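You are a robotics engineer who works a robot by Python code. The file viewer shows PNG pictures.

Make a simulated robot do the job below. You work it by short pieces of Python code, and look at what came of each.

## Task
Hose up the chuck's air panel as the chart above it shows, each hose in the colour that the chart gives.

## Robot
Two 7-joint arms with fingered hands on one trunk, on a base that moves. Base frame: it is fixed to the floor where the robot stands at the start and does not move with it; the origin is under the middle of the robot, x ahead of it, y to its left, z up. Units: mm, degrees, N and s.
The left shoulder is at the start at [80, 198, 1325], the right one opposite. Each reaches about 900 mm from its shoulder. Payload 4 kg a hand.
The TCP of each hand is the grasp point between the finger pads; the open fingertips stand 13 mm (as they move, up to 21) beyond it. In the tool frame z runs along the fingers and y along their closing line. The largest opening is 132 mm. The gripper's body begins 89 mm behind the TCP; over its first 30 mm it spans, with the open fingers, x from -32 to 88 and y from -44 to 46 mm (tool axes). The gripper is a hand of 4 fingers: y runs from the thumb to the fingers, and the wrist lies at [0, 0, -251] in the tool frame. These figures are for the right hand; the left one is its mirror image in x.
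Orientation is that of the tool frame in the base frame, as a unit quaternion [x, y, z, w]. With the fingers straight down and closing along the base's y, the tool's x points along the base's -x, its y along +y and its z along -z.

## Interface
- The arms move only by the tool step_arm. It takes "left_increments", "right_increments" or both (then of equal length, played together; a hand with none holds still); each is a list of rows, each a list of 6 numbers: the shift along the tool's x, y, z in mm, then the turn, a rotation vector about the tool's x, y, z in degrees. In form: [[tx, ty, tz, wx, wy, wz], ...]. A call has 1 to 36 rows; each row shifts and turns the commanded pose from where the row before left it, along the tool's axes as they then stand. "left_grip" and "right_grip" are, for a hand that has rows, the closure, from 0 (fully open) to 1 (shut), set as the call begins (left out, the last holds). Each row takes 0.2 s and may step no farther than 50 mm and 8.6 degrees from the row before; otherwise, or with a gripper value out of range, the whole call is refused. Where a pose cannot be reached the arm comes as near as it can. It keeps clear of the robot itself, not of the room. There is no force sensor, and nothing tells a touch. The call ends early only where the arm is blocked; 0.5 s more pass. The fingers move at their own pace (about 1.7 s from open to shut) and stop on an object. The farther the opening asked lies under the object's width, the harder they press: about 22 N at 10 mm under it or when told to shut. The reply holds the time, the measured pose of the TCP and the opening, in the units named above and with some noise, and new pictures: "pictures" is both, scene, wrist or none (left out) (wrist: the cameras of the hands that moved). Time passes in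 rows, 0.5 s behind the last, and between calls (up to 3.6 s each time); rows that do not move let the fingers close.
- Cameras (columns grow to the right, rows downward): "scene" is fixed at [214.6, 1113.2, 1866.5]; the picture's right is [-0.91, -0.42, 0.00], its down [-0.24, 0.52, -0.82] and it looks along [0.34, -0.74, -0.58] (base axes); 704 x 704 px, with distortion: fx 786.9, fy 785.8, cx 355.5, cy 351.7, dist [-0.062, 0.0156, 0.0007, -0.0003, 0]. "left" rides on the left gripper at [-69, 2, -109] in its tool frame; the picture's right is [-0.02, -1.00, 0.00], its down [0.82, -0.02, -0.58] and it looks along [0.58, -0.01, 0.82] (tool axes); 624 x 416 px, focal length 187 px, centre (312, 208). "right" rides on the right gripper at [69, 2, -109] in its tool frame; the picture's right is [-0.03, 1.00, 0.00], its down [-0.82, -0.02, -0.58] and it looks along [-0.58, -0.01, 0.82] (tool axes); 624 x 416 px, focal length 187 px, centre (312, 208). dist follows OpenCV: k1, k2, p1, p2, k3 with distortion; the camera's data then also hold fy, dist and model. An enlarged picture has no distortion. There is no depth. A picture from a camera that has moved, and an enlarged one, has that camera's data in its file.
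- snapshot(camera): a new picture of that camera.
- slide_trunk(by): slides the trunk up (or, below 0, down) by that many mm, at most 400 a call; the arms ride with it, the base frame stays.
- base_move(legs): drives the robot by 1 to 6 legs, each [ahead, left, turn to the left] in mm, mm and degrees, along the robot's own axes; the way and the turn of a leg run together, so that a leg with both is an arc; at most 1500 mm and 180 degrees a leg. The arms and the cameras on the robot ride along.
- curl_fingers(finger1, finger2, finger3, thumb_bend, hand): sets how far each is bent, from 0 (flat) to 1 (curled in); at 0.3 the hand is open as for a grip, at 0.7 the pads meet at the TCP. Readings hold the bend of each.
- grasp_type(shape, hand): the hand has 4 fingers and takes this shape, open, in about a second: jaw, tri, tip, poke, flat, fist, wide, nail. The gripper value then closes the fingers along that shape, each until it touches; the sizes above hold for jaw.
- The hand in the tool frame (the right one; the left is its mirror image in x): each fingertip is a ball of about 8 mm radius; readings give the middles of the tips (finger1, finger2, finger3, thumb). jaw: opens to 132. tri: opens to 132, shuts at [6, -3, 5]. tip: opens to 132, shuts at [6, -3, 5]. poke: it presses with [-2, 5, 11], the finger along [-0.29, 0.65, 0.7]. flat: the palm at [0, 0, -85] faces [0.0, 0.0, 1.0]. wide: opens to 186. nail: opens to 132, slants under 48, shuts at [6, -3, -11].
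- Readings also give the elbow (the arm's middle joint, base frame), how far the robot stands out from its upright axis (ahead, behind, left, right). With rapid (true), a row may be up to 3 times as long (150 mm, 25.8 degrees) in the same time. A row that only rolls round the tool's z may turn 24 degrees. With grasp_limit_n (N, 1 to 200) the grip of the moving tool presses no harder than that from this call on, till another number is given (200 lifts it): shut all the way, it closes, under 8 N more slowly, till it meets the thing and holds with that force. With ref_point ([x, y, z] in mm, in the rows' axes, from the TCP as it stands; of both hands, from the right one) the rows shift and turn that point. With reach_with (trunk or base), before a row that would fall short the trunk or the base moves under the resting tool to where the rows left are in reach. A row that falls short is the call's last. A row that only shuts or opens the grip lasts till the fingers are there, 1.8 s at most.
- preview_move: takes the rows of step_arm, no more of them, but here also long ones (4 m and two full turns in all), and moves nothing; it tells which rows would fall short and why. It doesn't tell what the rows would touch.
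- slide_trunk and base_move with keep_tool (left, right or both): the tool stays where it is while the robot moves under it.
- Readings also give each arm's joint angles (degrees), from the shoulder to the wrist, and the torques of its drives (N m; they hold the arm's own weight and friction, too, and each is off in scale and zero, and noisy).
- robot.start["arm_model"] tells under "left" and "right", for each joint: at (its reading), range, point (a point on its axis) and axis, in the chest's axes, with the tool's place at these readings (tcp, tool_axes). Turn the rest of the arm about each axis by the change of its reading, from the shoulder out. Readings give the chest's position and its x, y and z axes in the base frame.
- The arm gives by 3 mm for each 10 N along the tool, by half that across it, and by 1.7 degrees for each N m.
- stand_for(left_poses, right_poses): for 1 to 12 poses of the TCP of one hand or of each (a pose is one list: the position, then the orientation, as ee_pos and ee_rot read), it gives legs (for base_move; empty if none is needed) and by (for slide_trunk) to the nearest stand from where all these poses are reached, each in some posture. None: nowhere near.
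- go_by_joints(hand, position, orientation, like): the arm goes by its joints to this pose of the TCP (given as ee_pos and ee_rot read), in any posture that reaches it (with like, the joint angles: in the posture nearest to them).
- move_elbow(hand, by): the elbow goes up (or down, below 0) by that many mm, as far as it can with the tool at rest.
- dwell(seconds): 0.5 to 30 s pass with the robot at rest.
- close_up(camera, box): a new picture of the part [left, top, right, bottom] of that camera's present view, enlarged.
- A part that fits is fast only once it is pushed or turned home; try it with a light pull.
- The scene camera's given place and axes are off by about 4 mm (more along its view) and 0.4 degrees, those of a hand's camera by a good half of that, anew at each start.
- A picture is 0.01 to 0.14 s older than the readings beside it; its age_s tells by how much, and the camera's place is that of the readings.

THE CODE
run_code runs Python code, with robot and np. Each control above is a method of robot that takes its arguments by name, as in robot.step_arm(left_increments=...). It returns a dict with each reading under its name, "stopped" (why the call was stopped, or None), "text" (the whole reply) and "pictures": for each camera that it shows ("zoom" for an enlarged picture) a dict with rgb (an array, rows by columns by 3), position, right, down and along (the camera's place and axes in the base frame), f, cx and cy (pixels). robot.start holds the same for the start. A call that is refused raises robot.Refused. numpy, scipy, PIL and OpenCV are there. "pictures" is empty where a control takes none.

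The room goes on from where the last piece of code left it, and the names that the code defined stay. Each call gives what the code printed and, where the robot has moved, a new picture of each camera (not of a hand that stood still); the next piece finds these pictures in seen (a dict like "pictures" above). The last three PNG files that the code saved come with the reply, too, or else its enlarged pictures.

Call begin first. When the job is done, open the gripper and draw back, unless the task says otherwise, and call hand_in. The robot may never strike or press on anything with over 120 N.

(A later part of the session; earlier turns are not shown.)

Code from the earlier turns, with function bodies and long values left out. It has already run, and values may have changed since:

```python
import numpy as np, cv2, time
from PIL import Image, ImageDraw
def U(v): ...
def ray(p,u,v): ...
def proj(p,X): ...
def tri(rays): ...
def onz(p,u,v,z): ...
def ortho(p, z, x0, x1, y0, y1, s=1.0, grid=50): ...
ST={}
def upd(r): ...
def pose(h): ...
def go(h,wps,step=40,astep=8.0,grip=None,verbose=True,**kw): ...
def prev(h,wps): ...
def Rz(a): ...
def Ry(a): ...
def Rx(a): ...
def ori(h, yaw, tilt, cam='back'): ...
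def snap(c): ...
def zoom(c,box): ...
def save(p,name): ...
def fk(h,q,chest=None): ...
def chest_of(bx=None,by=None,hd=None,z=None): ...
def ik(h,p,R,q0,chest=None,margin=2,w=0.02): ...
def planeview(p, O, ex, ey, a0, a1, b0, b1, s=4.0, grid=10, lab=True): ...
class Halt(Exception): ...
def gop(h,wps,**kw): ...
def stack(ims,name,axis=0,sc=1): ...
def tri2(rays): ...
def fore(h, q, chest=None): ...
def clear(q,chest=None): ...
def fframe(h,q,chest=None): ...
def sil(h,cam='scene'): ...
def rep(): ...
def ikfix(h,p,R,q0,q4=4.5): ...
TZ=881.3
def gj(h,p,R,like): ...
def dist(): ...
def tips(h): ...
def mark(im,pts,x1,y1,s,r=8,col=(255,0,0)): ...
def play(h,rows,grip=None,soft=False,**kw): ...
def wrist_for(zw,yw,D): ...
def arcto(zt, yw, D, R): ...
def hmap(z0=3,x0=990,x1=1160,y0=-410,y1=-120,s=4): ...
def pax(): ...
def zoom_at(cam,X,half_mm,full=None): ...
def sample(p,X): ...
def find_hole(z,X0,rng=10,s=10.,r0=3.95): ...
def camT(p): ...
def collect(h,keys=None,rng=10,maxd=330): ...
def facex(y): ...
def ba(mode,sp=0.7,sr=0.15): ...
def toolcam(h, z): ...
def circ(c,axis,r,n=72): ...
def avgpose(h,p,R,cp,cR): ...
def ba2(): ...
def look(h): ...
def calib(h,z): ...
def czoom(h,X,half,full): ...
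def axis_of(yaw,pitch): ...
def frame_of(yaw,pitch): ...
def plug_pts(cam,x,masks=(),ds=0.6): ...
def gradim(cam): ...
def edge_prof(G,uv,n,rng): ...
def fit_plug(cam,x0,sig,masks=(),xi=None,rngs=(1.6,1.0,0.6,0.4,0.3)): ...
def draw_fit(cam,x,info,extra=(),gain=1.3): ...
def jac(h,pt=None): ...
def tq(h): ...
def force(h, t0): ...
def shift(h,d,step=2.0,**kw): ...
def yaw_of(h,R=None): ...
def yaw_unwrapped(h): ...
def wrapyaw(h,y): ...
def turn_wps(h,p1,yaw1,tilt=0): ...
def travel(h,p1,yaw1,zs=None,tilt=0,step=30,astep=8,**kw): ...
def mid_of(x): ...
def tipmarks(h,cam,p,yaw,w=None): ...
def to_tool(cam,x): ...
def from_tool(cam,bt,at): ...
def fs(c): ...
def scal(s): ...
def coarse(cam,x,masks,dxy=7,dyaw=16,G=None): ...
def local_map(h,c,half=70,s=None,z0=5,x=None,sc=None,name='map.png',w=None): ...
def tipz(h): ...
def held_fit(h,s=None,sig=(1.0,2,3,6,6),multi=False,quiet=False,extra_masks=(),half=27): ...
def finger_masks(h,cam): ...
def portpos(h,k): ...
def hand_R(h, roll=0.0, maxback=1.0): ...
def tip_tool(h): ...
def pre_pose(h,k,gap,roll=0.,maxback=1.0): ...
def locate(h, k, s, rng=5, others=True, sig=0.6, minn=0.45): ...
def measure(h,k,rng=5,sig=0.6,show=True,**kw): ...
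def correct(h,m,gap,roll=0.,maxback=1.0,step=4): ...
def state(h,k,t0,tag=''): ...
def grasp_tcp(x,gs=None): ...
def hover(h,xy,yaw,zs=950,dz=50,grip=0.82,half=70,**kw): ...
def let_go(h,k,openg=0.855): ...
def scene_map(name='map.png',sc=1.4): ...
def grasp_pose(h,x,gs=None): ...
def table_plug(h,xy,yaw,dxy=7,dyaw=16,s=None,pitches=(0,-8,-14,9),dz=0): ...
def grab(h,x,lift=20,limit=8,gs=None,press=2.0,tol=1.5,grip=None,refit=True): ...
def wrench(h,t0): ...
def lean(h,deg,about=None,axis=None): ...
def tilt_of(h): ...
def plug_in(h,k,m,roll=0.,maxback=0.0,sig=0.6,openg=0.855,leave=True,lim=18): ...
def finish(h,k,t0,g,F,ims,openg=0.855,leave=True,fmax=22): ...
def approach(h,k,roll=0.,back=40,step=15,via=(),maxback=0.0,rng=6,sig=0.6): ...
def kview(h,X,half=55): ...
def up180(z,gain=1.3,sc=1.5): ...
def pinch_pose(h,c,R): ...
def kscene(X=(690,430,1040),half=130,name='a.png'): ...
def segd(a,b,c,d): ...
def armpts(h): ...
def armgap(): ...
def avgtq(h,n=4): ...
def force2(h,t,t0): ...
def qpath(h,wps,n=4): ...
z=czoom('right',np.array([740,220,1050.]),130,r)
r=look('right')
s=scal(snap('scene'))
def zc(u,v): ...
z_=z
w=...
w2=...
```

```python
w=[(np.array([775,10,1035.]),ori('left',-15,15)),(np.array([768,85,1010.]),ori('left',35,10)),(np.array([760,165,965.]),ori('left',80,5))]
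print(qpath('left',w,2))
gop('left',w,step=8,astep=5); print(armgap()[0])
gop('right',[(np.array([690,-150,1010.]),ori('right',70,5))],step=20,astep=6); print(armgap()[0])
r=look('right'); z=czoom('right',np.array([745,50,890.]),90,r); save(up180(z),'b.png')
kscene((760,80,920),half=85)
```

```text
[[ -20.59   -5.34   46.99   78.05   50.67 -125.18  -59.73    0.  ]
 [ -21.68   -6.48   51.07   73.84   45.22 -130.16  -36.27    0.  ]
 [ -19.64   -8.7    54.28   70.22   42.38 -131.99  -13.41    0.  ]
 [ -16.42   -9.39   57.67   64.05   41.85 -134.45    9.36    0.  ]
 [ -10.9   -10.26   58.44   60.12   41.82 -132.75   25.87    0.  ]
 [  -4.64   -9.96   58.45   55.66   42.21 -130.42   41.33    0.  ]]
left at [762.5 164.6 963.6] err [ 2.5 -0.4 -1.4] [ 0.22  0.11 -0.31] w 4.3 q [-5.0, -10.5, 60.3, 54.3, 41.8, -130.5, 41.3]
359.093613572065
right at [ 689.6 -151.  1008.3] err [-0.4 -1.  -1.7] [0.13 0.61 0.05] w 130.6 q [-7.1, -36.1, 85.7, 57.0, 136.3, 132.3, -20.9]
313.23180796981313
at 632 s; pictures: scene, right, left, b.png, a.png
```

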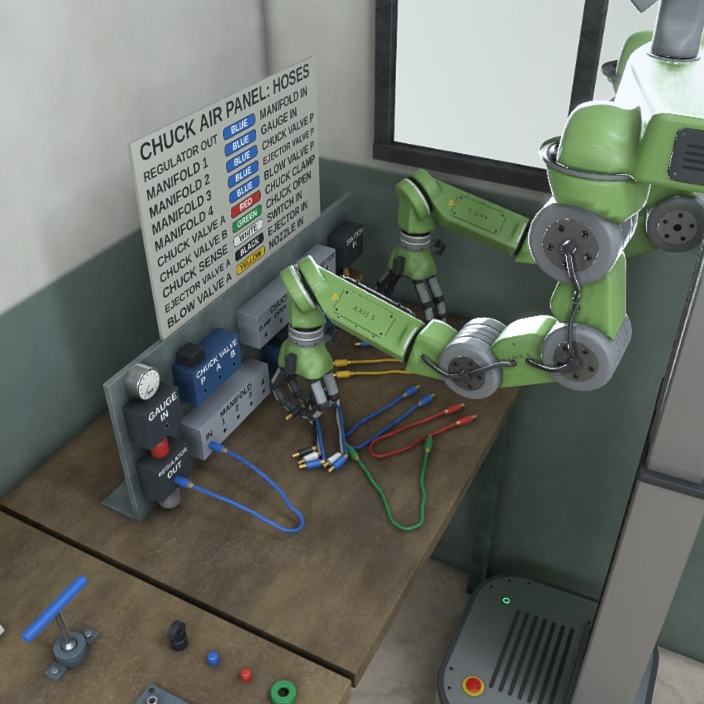

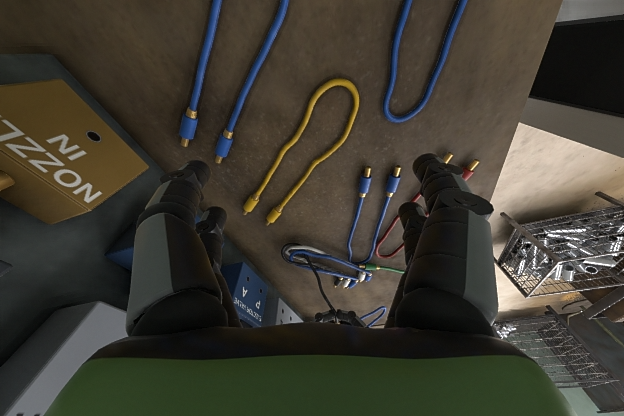

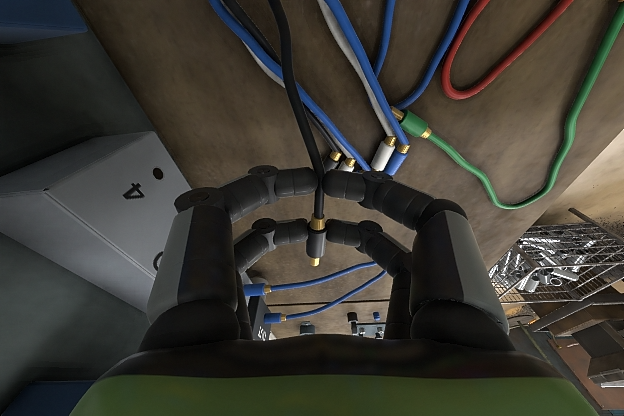

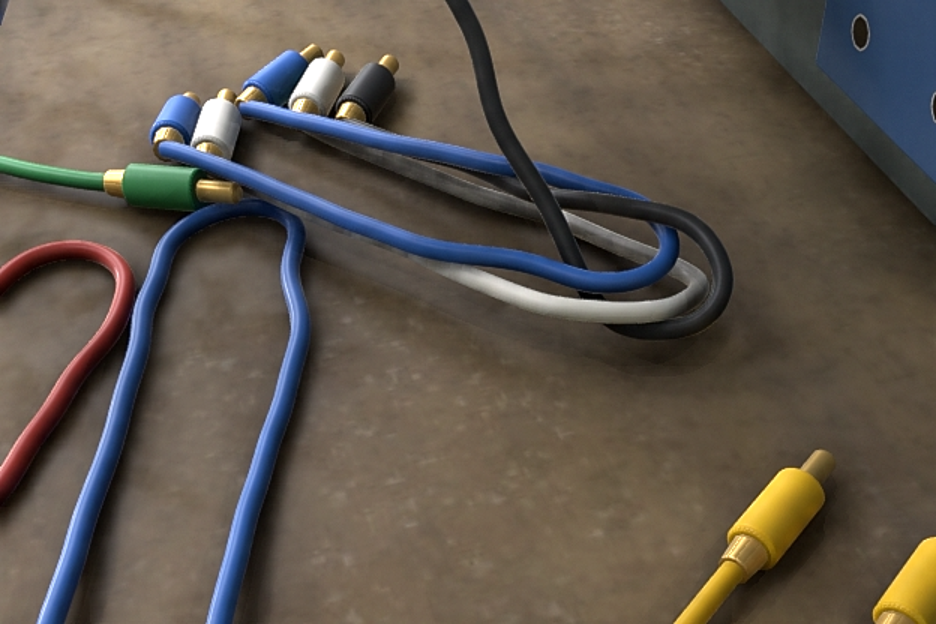

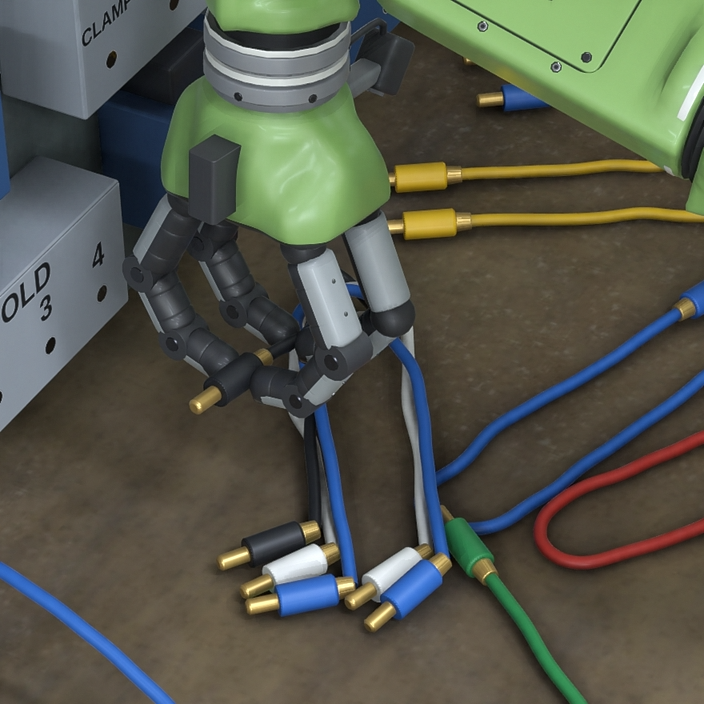

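```python
def oriR(h,yaw,tilt,roll): return Rz(yaw)@Rx(roll)@ori(h,0,tilt)
Rp=oriR('right',95,14,12)
tipT=np.array([18,-74,5.])
pg=np.array([768,55,TZ+8.5]); p=pg-Rp@tipT; print(p)
w=[(p+[0,-50,75],Rp)]
print(qpath('right',w+[(p,Rp)],2)); print(prev('right',w+[(p,Rp)])[:300])
gop('right',w,step=15,astep=5); print(armgap()[0])
r=look('right'); z=czoom('right',np.array([760,70,895.]),60,r); save(up180(z),'b.png')
im=ortho(z,TZ+10,690,830,0,140,5.0,10); im.save('a.png')
```

```text
[696.38  65.05 914.19]
[[-15.35 -23.2   80.22  46.56 140.92 134.77 -24.32   0.  ]
 [-22.64  -6.28  69.48  36.13 147.62 134.33 -27.55   0.01]
 [-25.5   -1.67  60.64  35.79 153.31 125.52 -20.45   0.  ]
 [-28.23   4.1   51.53  33.81 158.62 116.42 -14.17   0.  ]]
every row is in reach
right fingertips at the last pose, as now bent (base frame): [[624.0, 43.0, 921.0], [623.0, 78.0, 928.0], [767.0, 90.0, 899.0], [768.0, 56.0, 891.0]]
right at [696.7  16.4 988.9] err [ 0.32  1.35 -0.29] [-0.23 -0.51 -0.03] w 130.6 q [-22.9, -6.8, 69.7, 36.9, 147.3, 134.2, -27.3]
160.7081852308333
at 635 s; pictures: scene, right, b.png, a.png
```

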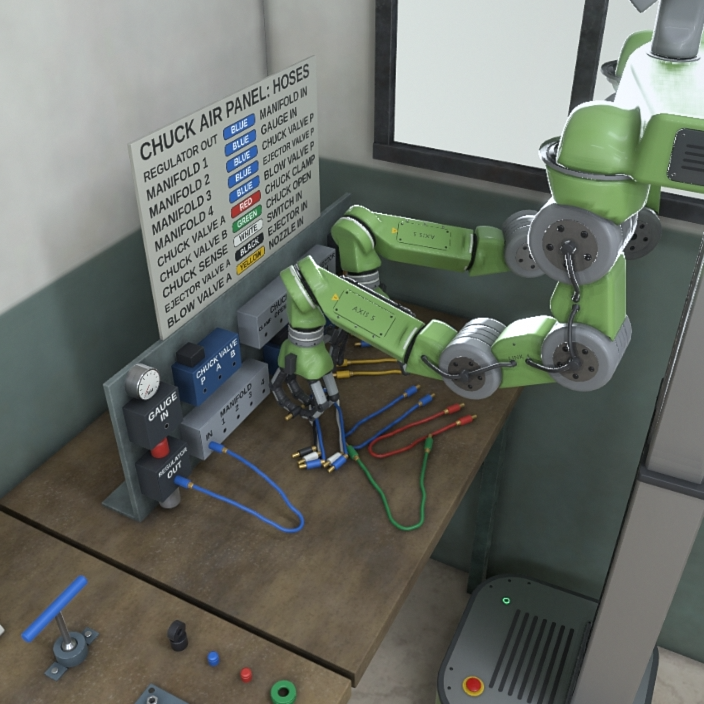

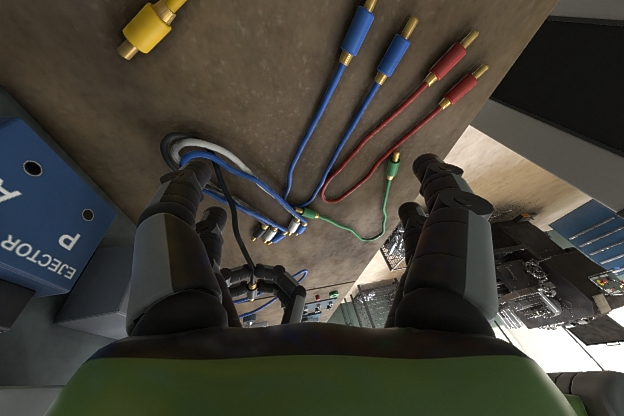

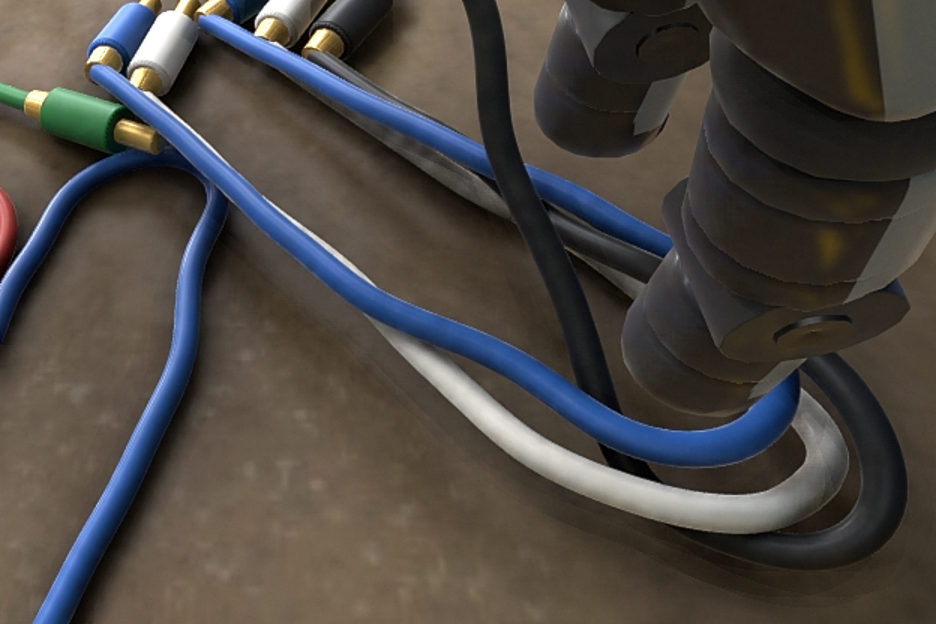

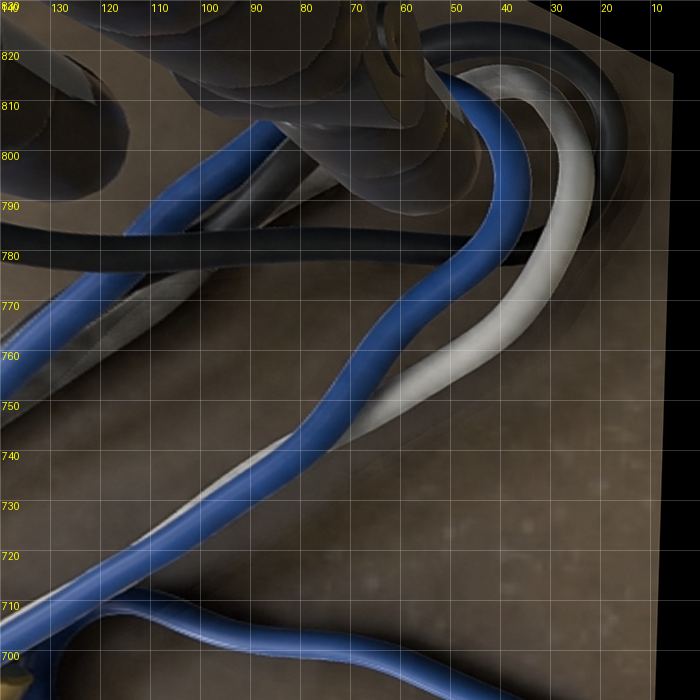

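```python
wl=[(np.array([722,168,942.]),ori('left',112,-8))]
print(qpath('left',wl,2)); gop('left',wl,step=8,astep=4); print(armgap()[0])
upd(robot.curl_fingers(finger3=0.75,hand='right')); print(ST['right_fingertips'])
r=look('right'); z1=czoom('right',np.array([775,55,895.]),50,r); save(up180(z1),'a.png')
shift('right',[-30,25,-25],step=10)
r=look('right'); z2=czoom('right',np.array([775,55,895.]),50,r); save(up180(z2),'b.png'); print(armgap()[0])
```

```text
[[  -1.12  -17.16   64.01   55.41   45.84 -126.34   52.49    0.  ]
 [   3.07  -24.66   66.1    59.26   49.12 -121.07   62.3     0.  ]]
left at [721.2 167.1 941.7] err [-0.8 -0.9 -0.3] [-0.6  -0.03  0.32] w 4.3 q [3.3, -25.5, 67.2, 58.7, 49.1, -120.4, 62.1]
158.80114213360403
[[18.3, 73.8, 5.4], [-18.7, 73.7, 5.9], [-17.4, -50.0, 10.4], [17.6, -73.7, 5.5]]
139.80381952106475
at 640 s; pictures: scene, right, left, a.png, b.png
```

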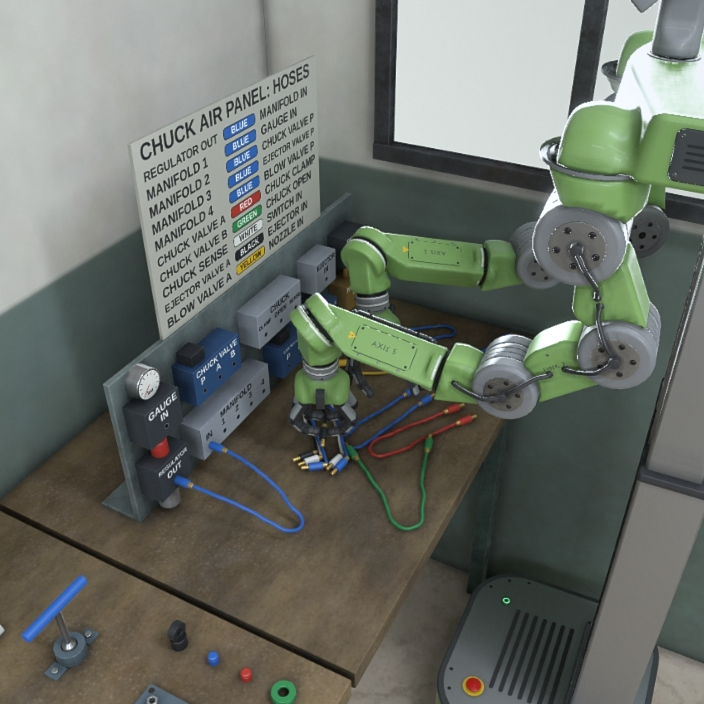

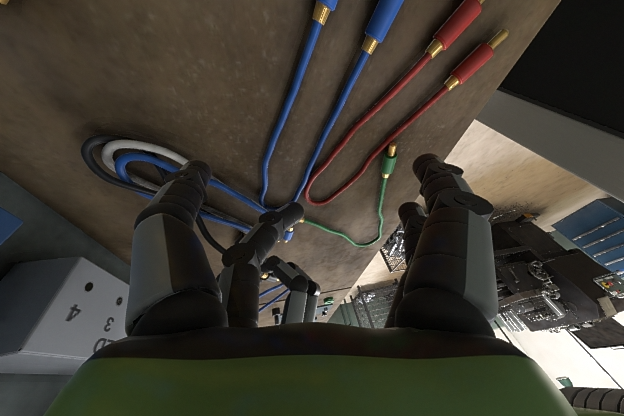

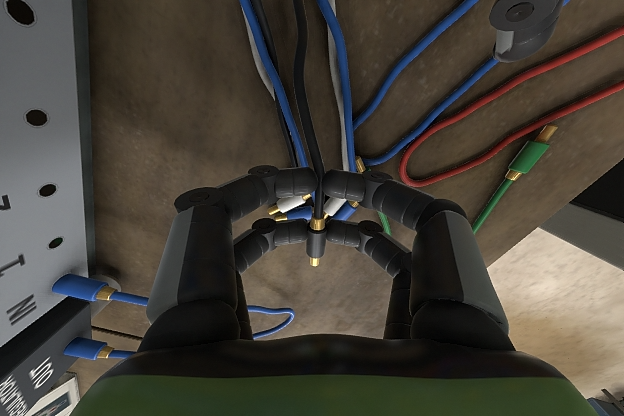

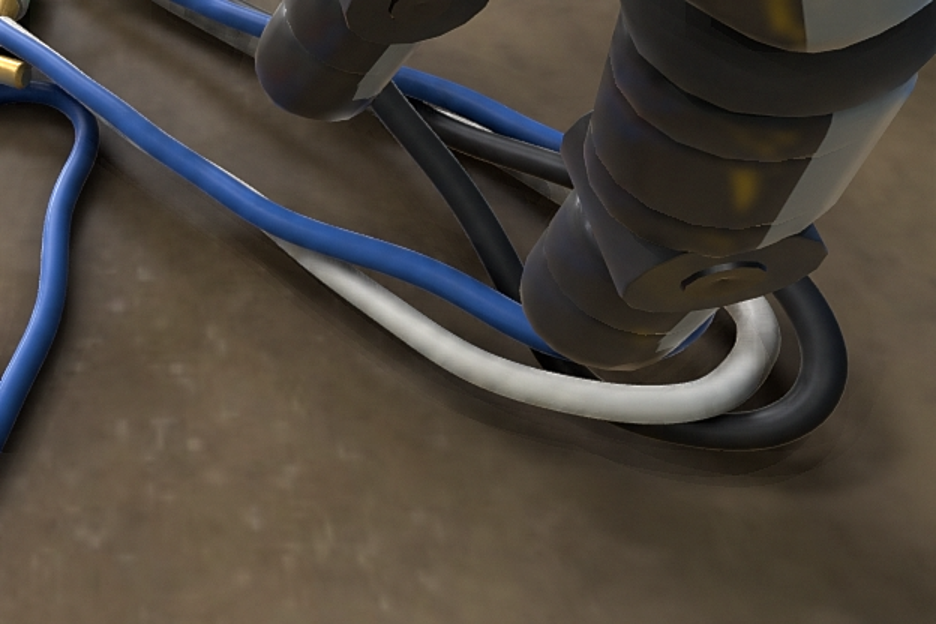

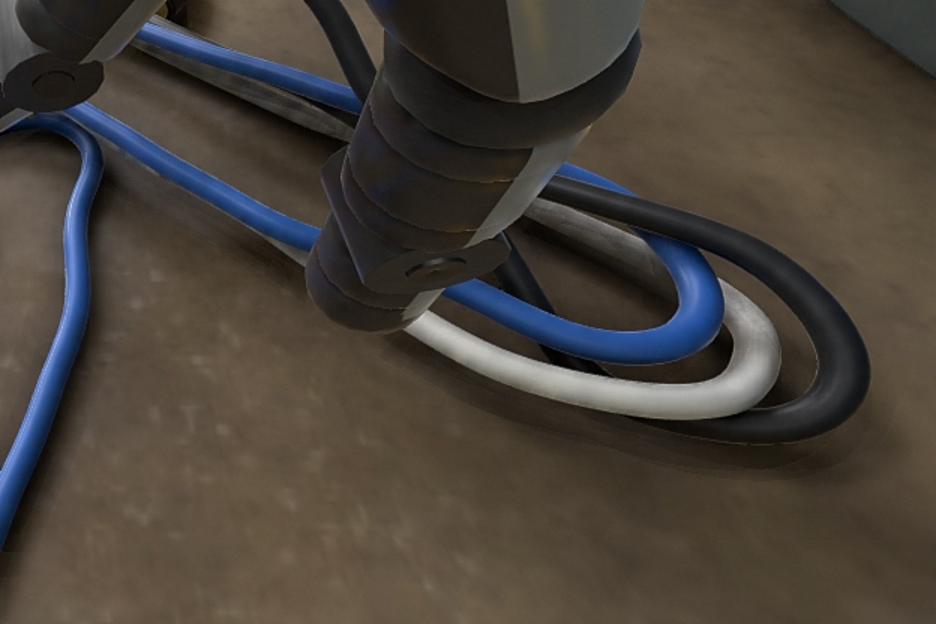

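```python
def rz(z,u,v): return ray(z,(936-u)/1.5,(624-v)/1.5)
print('white apex',tri([rz(z1,758,345),rz(z2,758,355)]))
print('black apex',tri([rz(z1,826,370),rz(z2,846,385)]))
print('black under white',tri([rz(z1,590,375),rz(z2,600,372)]))
for zz in (890,900,910): print(zz,onz(z2,(936-700)/1.5,(624-305)/1.5,zz),onz(z2,(936-630)/1.5,(624-290)/1.5,zz))
print(armgap(),ST['right_fingertips']); print(armpts('left'),armpts('right'))
kscene((700,80,1050),half=130)
```

```text
white apex (array([816.43,  42.51, 896.18]), array([0.88, 0.88]))
black apex (array([820.1 ,  32.99, 902.39]), array([1.13, 1.13]))
black under white (array([789.69,  39.57, 896.53]), array([0., 0.]))
890 [818.31  56.52 890.  ] [808.72  61.03 890.  ]
900 [810.48  50.1  900.  ] [801.48  54.33 900.  ]
910 [802.66  43.67 910.  ] [794.24  47.63 910.  ]
(np.float64(139.80381952106475), array([719.76, 168.9 , 947.93]), array([664.99,  41.22, 963.56]), 5, 5) [[18.3, 73.8, 5.4], [-18.7, 73.7, 5.9], [-18.0, -12.2, 8.2], [17.6, -73.7, 5.5]]
[[ 333.85  184.5  1422.64]
 [ 261.55  181.1  1271.15]
 [ 399.91  187.5  1169.61]
 [ 502.36  192.34 1151.71]
 [ 706.2   201.85 1189.05]
 [ 710.07  192.4  1119.8 ]
 [ 720.18  167.88  940.45]] [[ 329.53 -210.53 1422.68]
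 [ 301.53 -224.55 1257.64]
 [ 443.98 -152.71 1194.16]
 [ 534.93 -106.83 1172.7 ]
 [ 718.19  -14.3  1202.91]
 [ 703.39    1.12 1136.25]
 [ 664.99   41.22  963.56]]
at 640 s; pictures: a.png
```

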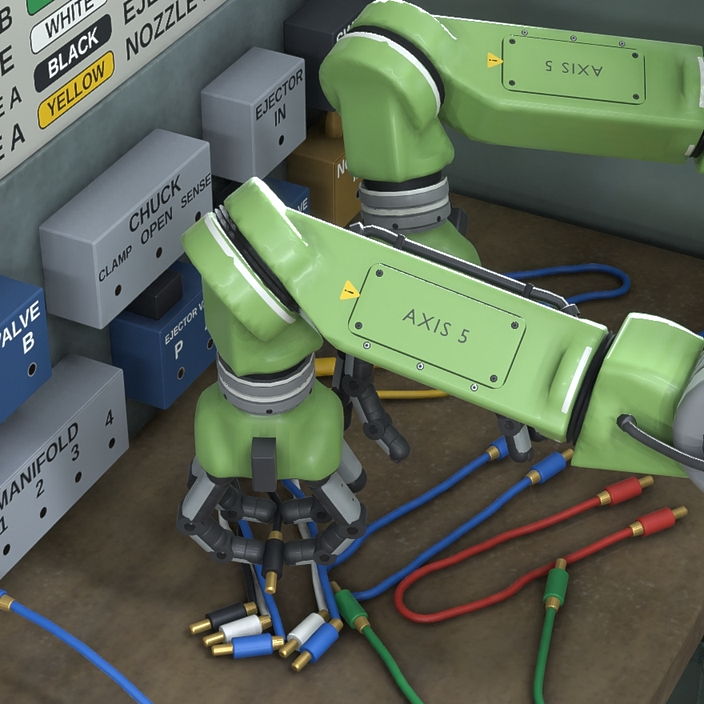

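```python
pg=np.array([794,61,TZ+8.5]); p=pg-Rp@tipT
print(prev('right',[(p+[0,0,35],Rp),(p,Rp)])[:400])
gop('right',[(p+[0,0,35],Rp)],step=8,astep=5); print(armgap()[0])
r=look('right'); z=czoom('right',np.array([790,60,895.]),50,r); im=Image.fromarray(z['rgb']); d=ImageDraw.Draw(im)
for zz in (889,900): d.line([tuple(u) for u in proj(z,circ(np.r_[pg[:2],zz],np.array([0,0,1.]),8))],fill=(255,0,255))
im.rotate(180).resize((936,624)).save('a.png')
kscene((780,80,950),half=60,name='b.png')
```

```text
every row is in reach
right fingertips at the last pose, as now bent (base frame): [[648.0, 48.0, 921.0], [647.0, 83.0, 928.0], [730.0, 91.0, 908.0], [792.0, 61.0, 889.0]]
right at [721.9  70.8 947.4] err [-0.48 -0.25 -1.79] [0.01 0.24 0.04] w 132.6 q [-27.4, 10.2, 50.8, 31.6, 155.8, 121.5, -16.8]
97.27925041724532
at 642 s; pictures: scene, right, a.png, b.png
```

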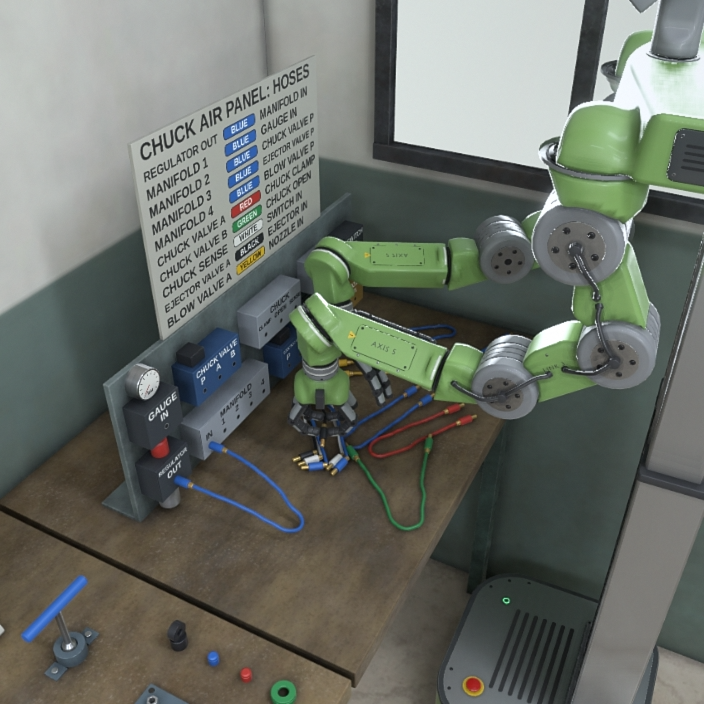

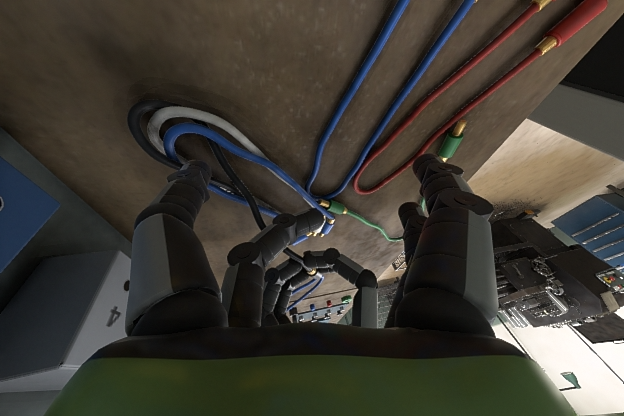

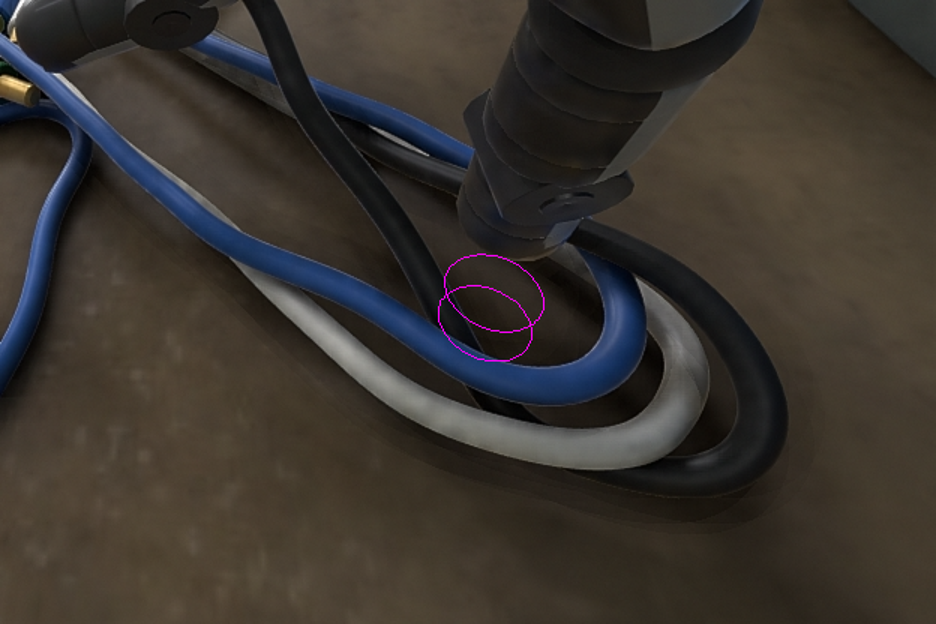

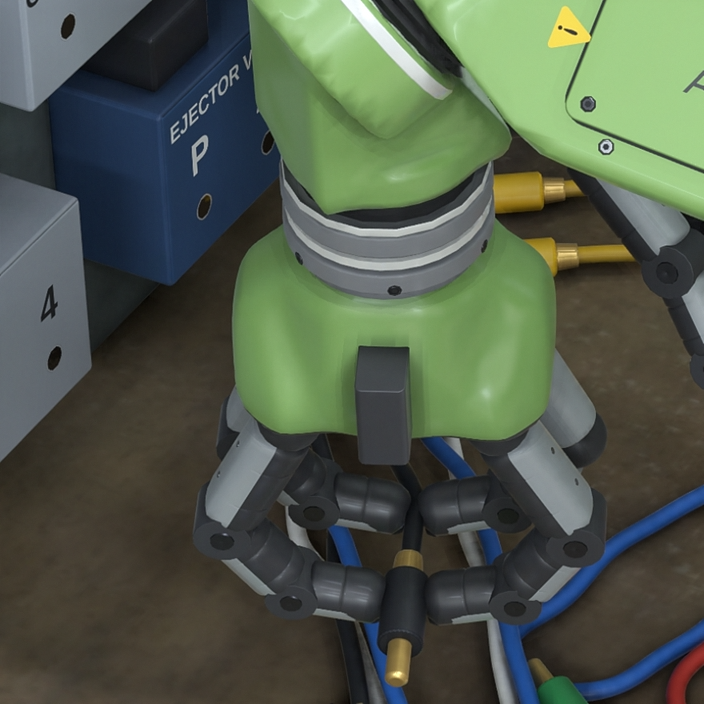

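```python
upd(robot.curl_fingers(finger3=0.95,hand='right')); upd(robot.dwell(seconds=1.0)); print(ST['right_fingertips'])
pg=np.array([799,58,TZ+9.5]); p=pg-Rp@tipT
gop('right',[(p+[0,0,22],Rp)],step=5,astep=5); t0=tq('right')
gop('right',[(p,Rp)],step=4,astep=5); print(force('right',t0))
def pegview(name):
    r=look('right'); z=czoom('right',np.array([785,65,895.]),65,r); return up180(z,sc=1.0)
i1=pegview('a')
upd(robot.step_arm(left_increments=[[0]*6]*2,left_grip=1.0,grasp_limit_n=18))
tR=avgtq('right',2)
shift('left',45*U([-0.42,0.9,-0.05]),step=4); print(force2('right',avgtq('right',2),tR),ST['left_fingertips'])
i2=pegview('b'); stack([i1,i2],'a.png',1)
```

```text
[[18.3, 73.8, 5.4], [-18.7, 73.7, 5.9], [-17.3, 18.4, -17.0], [17.6, -73.7, 5.5]]
right at [725.5  68.8 938.2] err [-1.88  0.75  1.01] [0.02 0.08 0.02] w 132.9 q [-26.9, 11.7, 48.4, 30.9, 156.9, 119.5, -16.6]
right at [728.6  68.1 915.7] err [1.22 0.05 0.51] [0.02 0.08 0.02] w 132.9 q [-26.7, 14.1, 43.6, 30.1, 159.3, 114.9, -15.3]
[0.18 0.19 0.22]
[ 3.11 -9.45 -2.81] [[-18.0, 8.1, -9.9], [18.0, 11.7, -11.9], [18.0, -11.7, -11.5], [-18.6, -9.0, -10.4]]
at 651 s; pictures: scene, right, left, a.png
```

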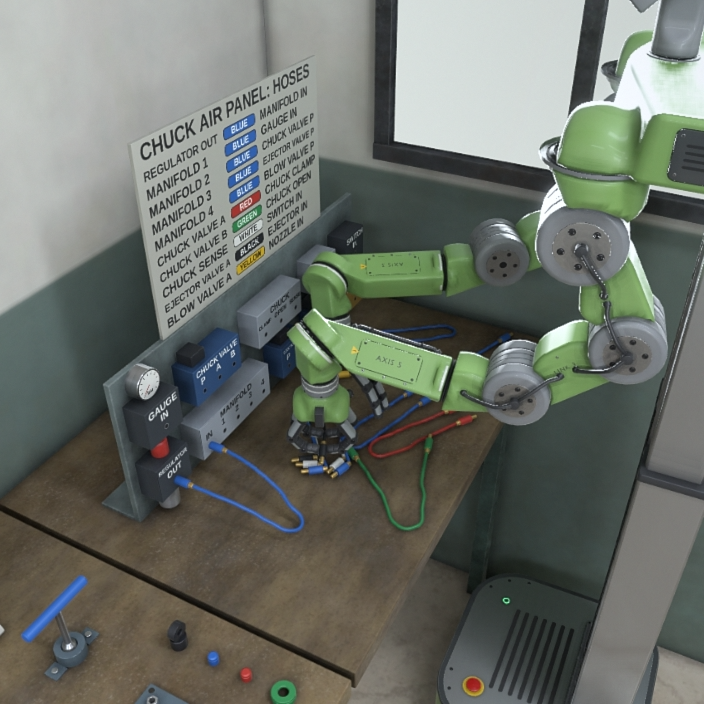

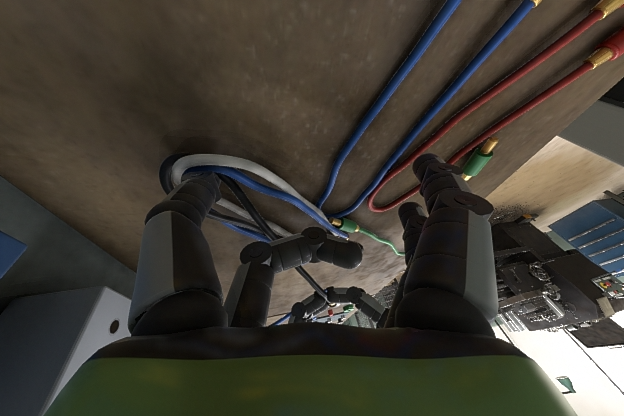

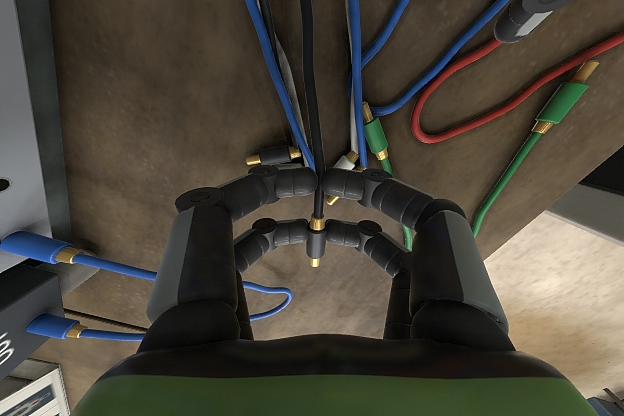

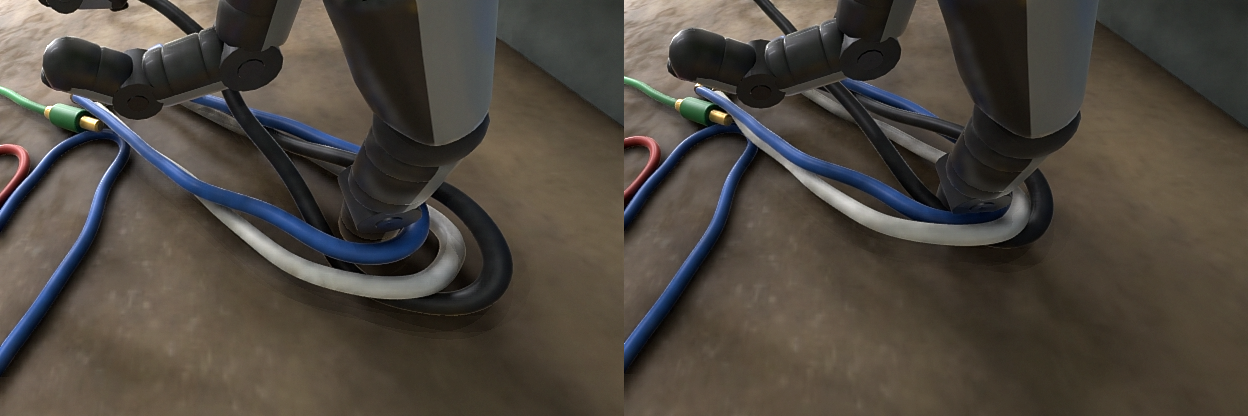

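```python
ims=[]
for i in range(4):
    shift('left',6*U([-0.42,0.9,-0.05]),step=3); F=force2('right',avgtq('right',2),tR); print(F,np.linalg.norm(F),ST['left_fingertips'][1:3],pose('left')[0])
    l=look('left'); ims.append(Image.fromarray(czoom('left',np.array([745,165,890.]),45,l)['rgb']).resize((468,312)))
    if np.linalg.norm(F)>14: break
stack(ims,'a.png',1)
r=look('right'); z=czoom('right',np.array([795,58,895.]),35,r); save(up180(z),'b.png')
```

```text
[ 3.21 -9.06 -2.62] 9.959311007174492 [[18.0, 11.7, -11.9], [18.0, -11.7, -11.5]] [700.3 212.  937.7]
[ 1.94 -6.56 -1.56] 7.011982887094074 [[18.0, 11.7, -11.9], [18.0, -11.7, -11.5]] [698.6 219.  937.4]
[ 2.87 -9.28 -2.1 ] 9.941107757265884 [[18.0, 11.7, -11.9], [18.0, -11.7, -11.5]] [695.3 222.8 938.2]
[  4.07 -11.42  -3.24] 12.54908871606991 [[18.0, 11.7, -11.9], [18.0, -11.7, -11.5]] [693.8 227.1 937.1]
at 656 s; pictures: scene, left, a.png, b.png
```

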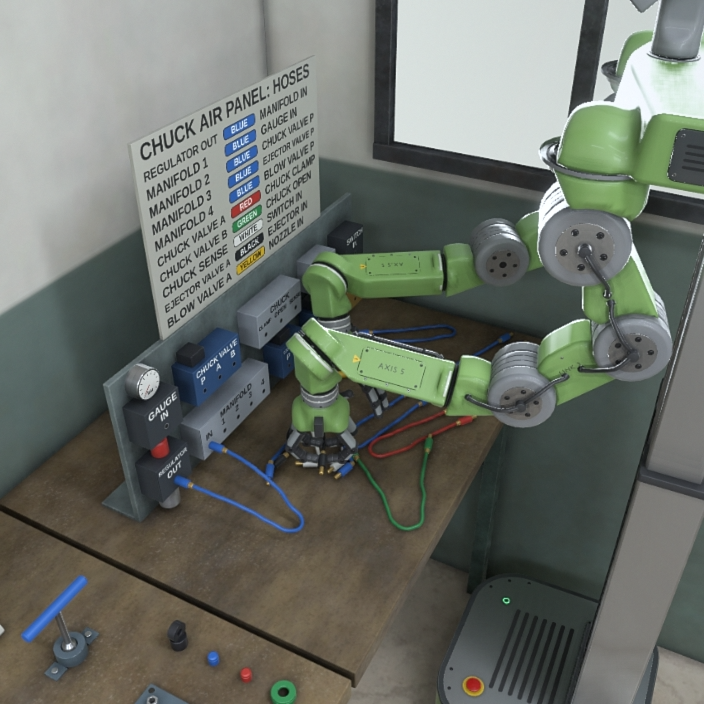

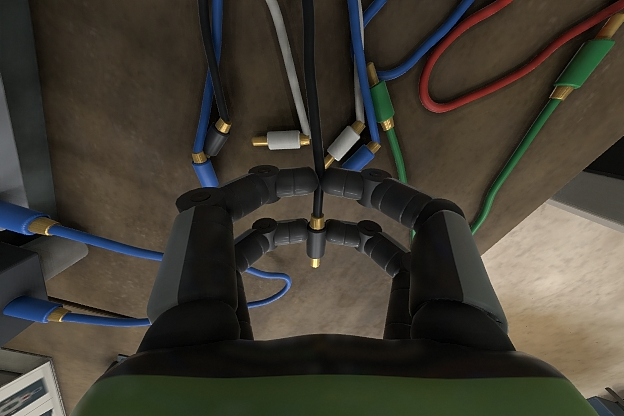

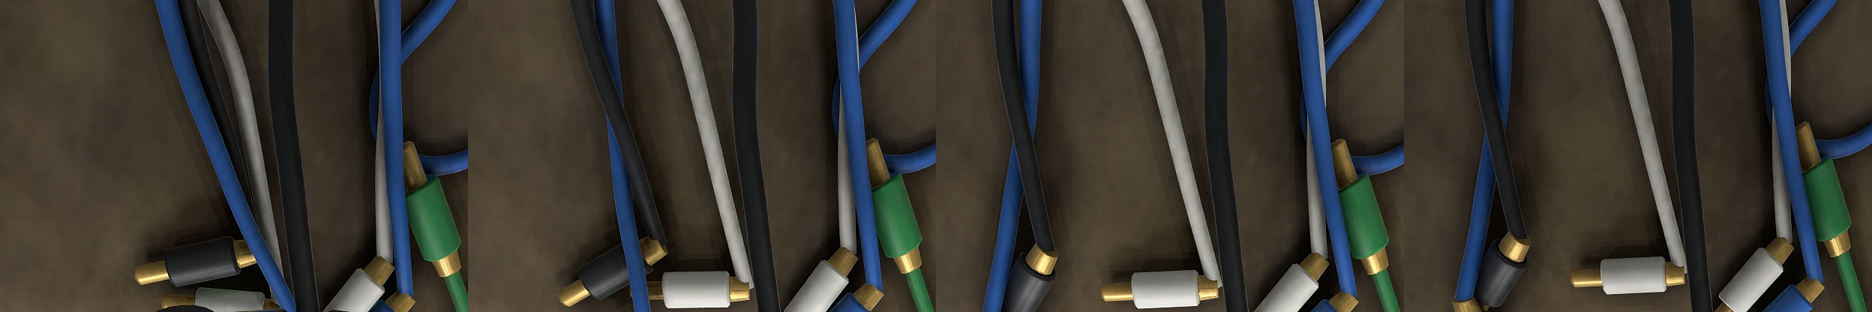

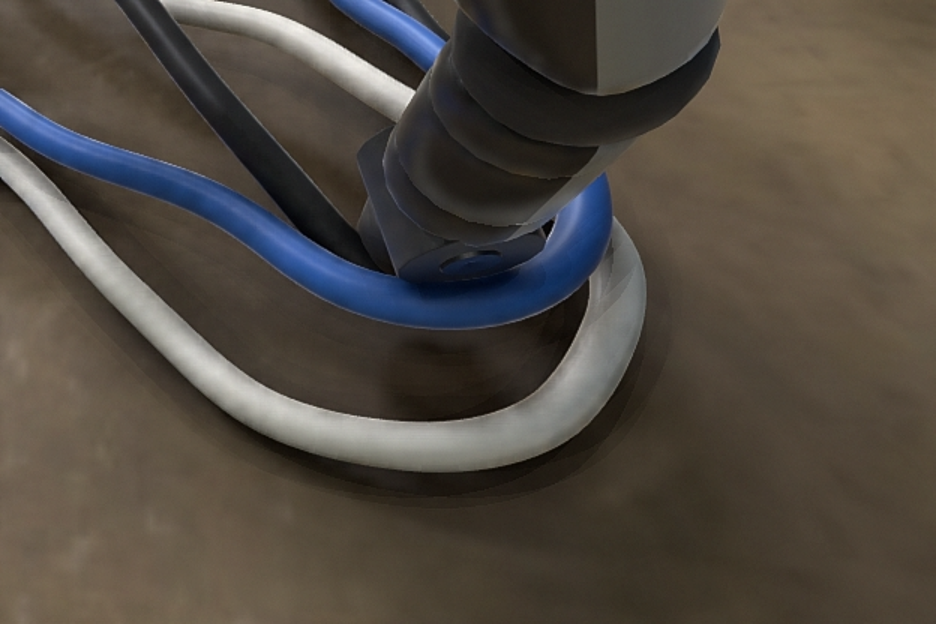

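```python
shift('left',-22*U([-0.42,0.9,-0.05]),step=4); print(force2('right',avgtq('right',2),tR))
up=-Rp[:,2]
shift('right',np.array([-3,8,6.]),step=3); i1=pegview('a')
shift('right',np.array([0,4,50.]),step=5); i2=pegview('a'); stack([i1,i2],'a.png',1)
```

```text
[ 0.64 -1.56 -0.25]
at 666 s; pictures: scene, right, left, a.png
```

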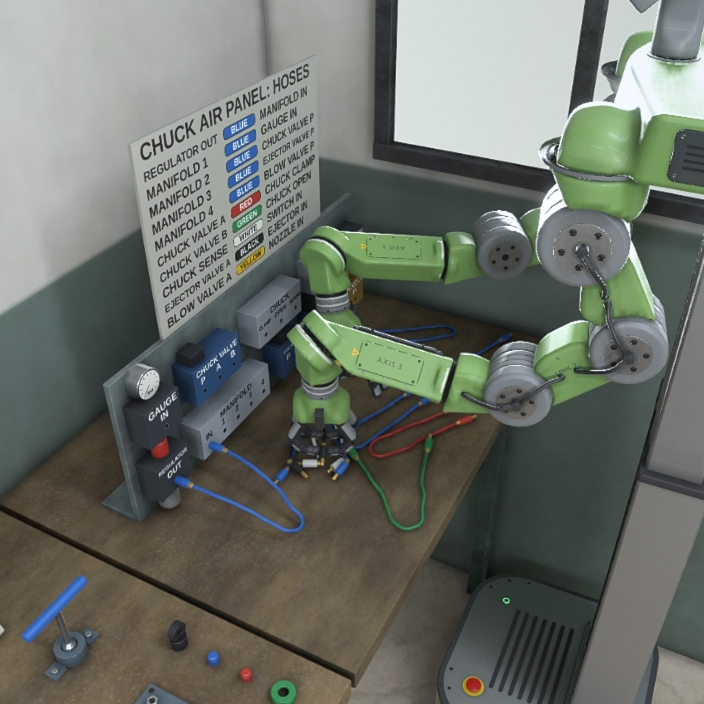

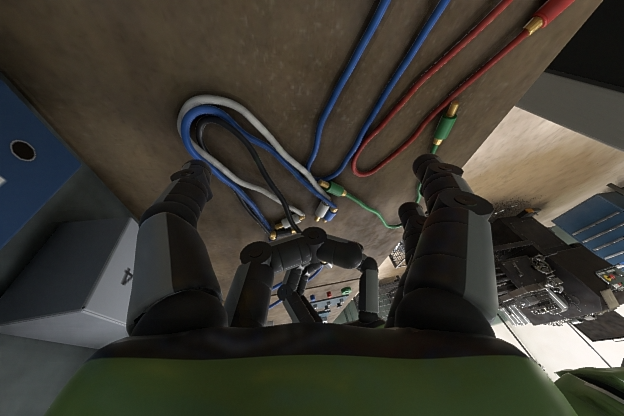

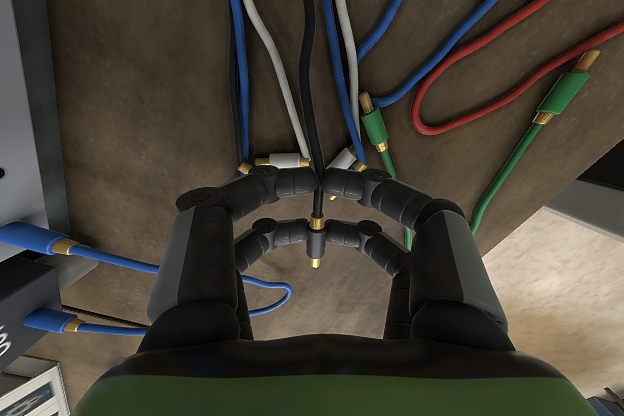

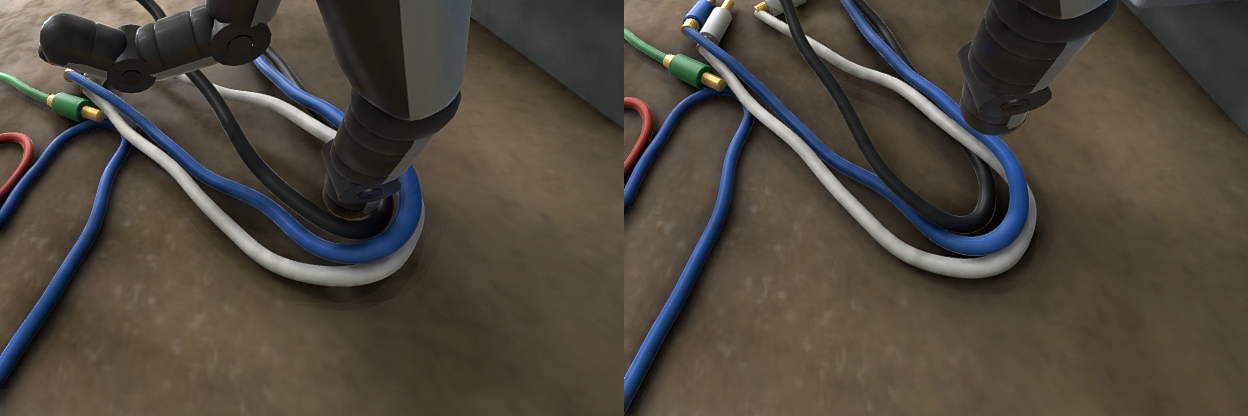

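```python
gop('right',[(np.array([735,-20,1020.]),ori('right',90,12))],step=12,astep=5,grip=0.0)
r=look('right'); z=czoom('right',np.array([765,140,895.]),90,r); save(up180(z),'a.png')
gop('right',[(np.array([660,-230,1040.]),ori('right',30,5))],step=25,astep=6)
kscene((760,130,900),half=65,name='b.png')
```

```text
right at [ 736.7  -21.7 1020.7] err [ 1.7 -1.7  0.7] [0.1  0.24 0.03] w 131.9 q [-19.3, -12.9, 73.0, 46.9, 145.3, 129.2, -24.7]
right at [ 658.6 -228.8 1040.9] err [-1.4  1.2  0.9] [ 0.19  0.07 -0.05] w 131.9 q [4.8, -45.1, 84.4, 73.5, 129.8, 139.4, 2.3]
at 671 s; pictures: scene, right, a.png, b.png
```

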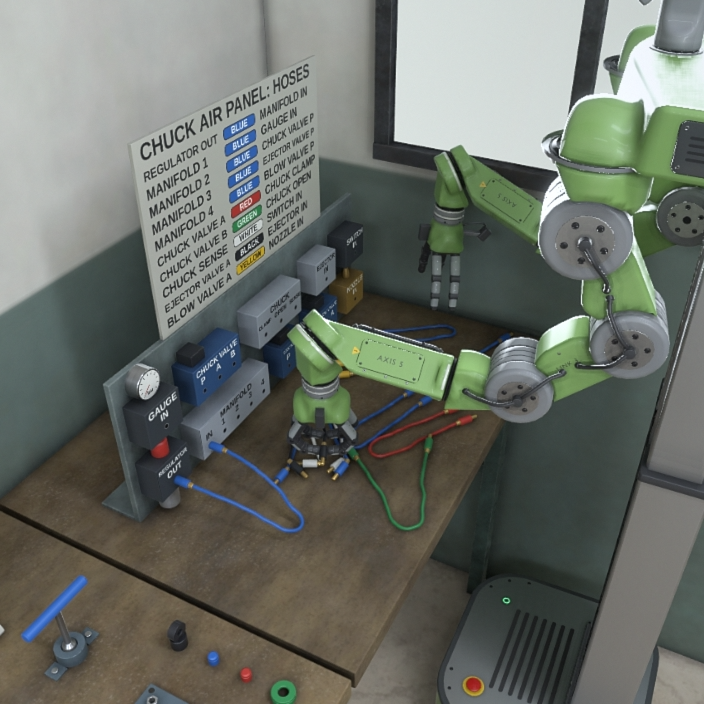

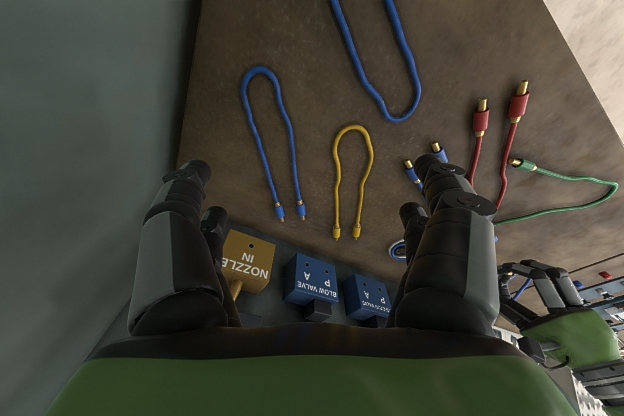

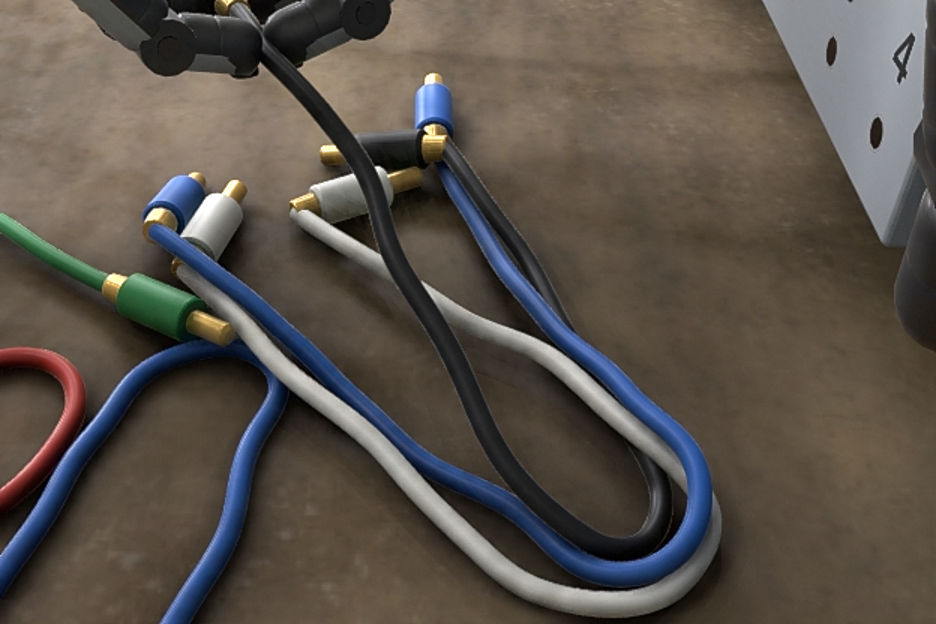

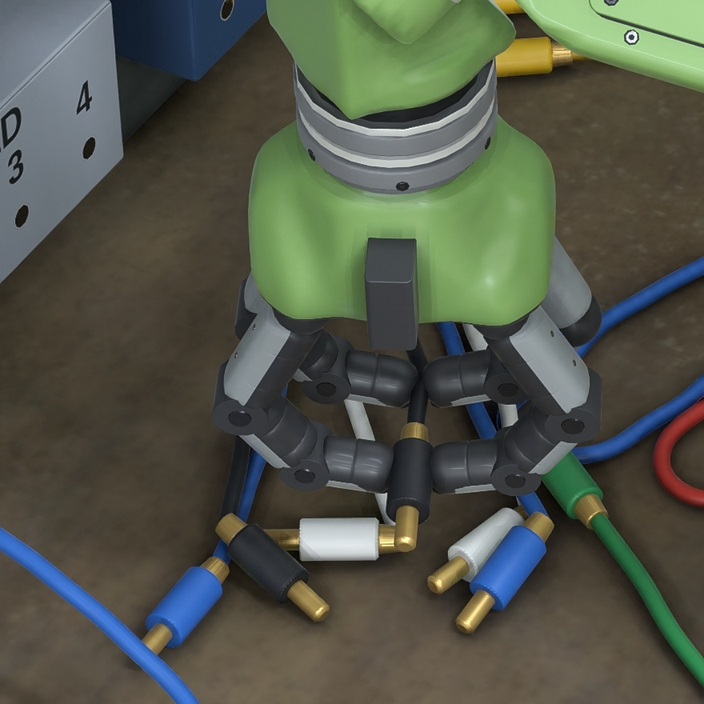

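```python
gop('right',[(np.array([590,-290,1020.]),ori('right',30,0))],step=25,astep=6)
w=[(np.array([725,185,1005.]),ori('left',70,8)),(np.array([745,110,1070.]),ori('left',20,22)),(np.array([750,20,1080.]),ori('left',-25,28)),(np.array([745,-55,1085.]),ori('left',-55,30))]
print(qpath('left',w,1))
gop('left',w,step=8,astep=5); print(armgap()[0])
kscene((760,110,930),half=80)
```

```text
STOPPED stopped in row 2 (right hand): the arm was blocked (arm near the robot's body); the commanded pose is now the measured one [ 651.8 -234.1 1038.3] [5.8, -38.9, 76.6, 83.1, 111.8, 160.9, -16.2]
Traceback (most recent call last):
  File "code144", line 1, in <module>
    gop('right',[(np.array([590,-290,1020.]),ori('right',30,0))],step=25,astep=6)
    ~~~^^^^^^^^^^^^^^^^^^^^^^^^^^^^^^^^^^^^^^^^^^^^^^^^^^^^^^^^^^^^^^^^^^^^^^^^^^
  File "code48", line 12, in play
    raise Halt(bad)
Halt: stopped in row 2 (right hand): the arm was blocked (arm near the robot's body); the commanded pose is now the measured one
at 673 s; pictures: scene, right
```

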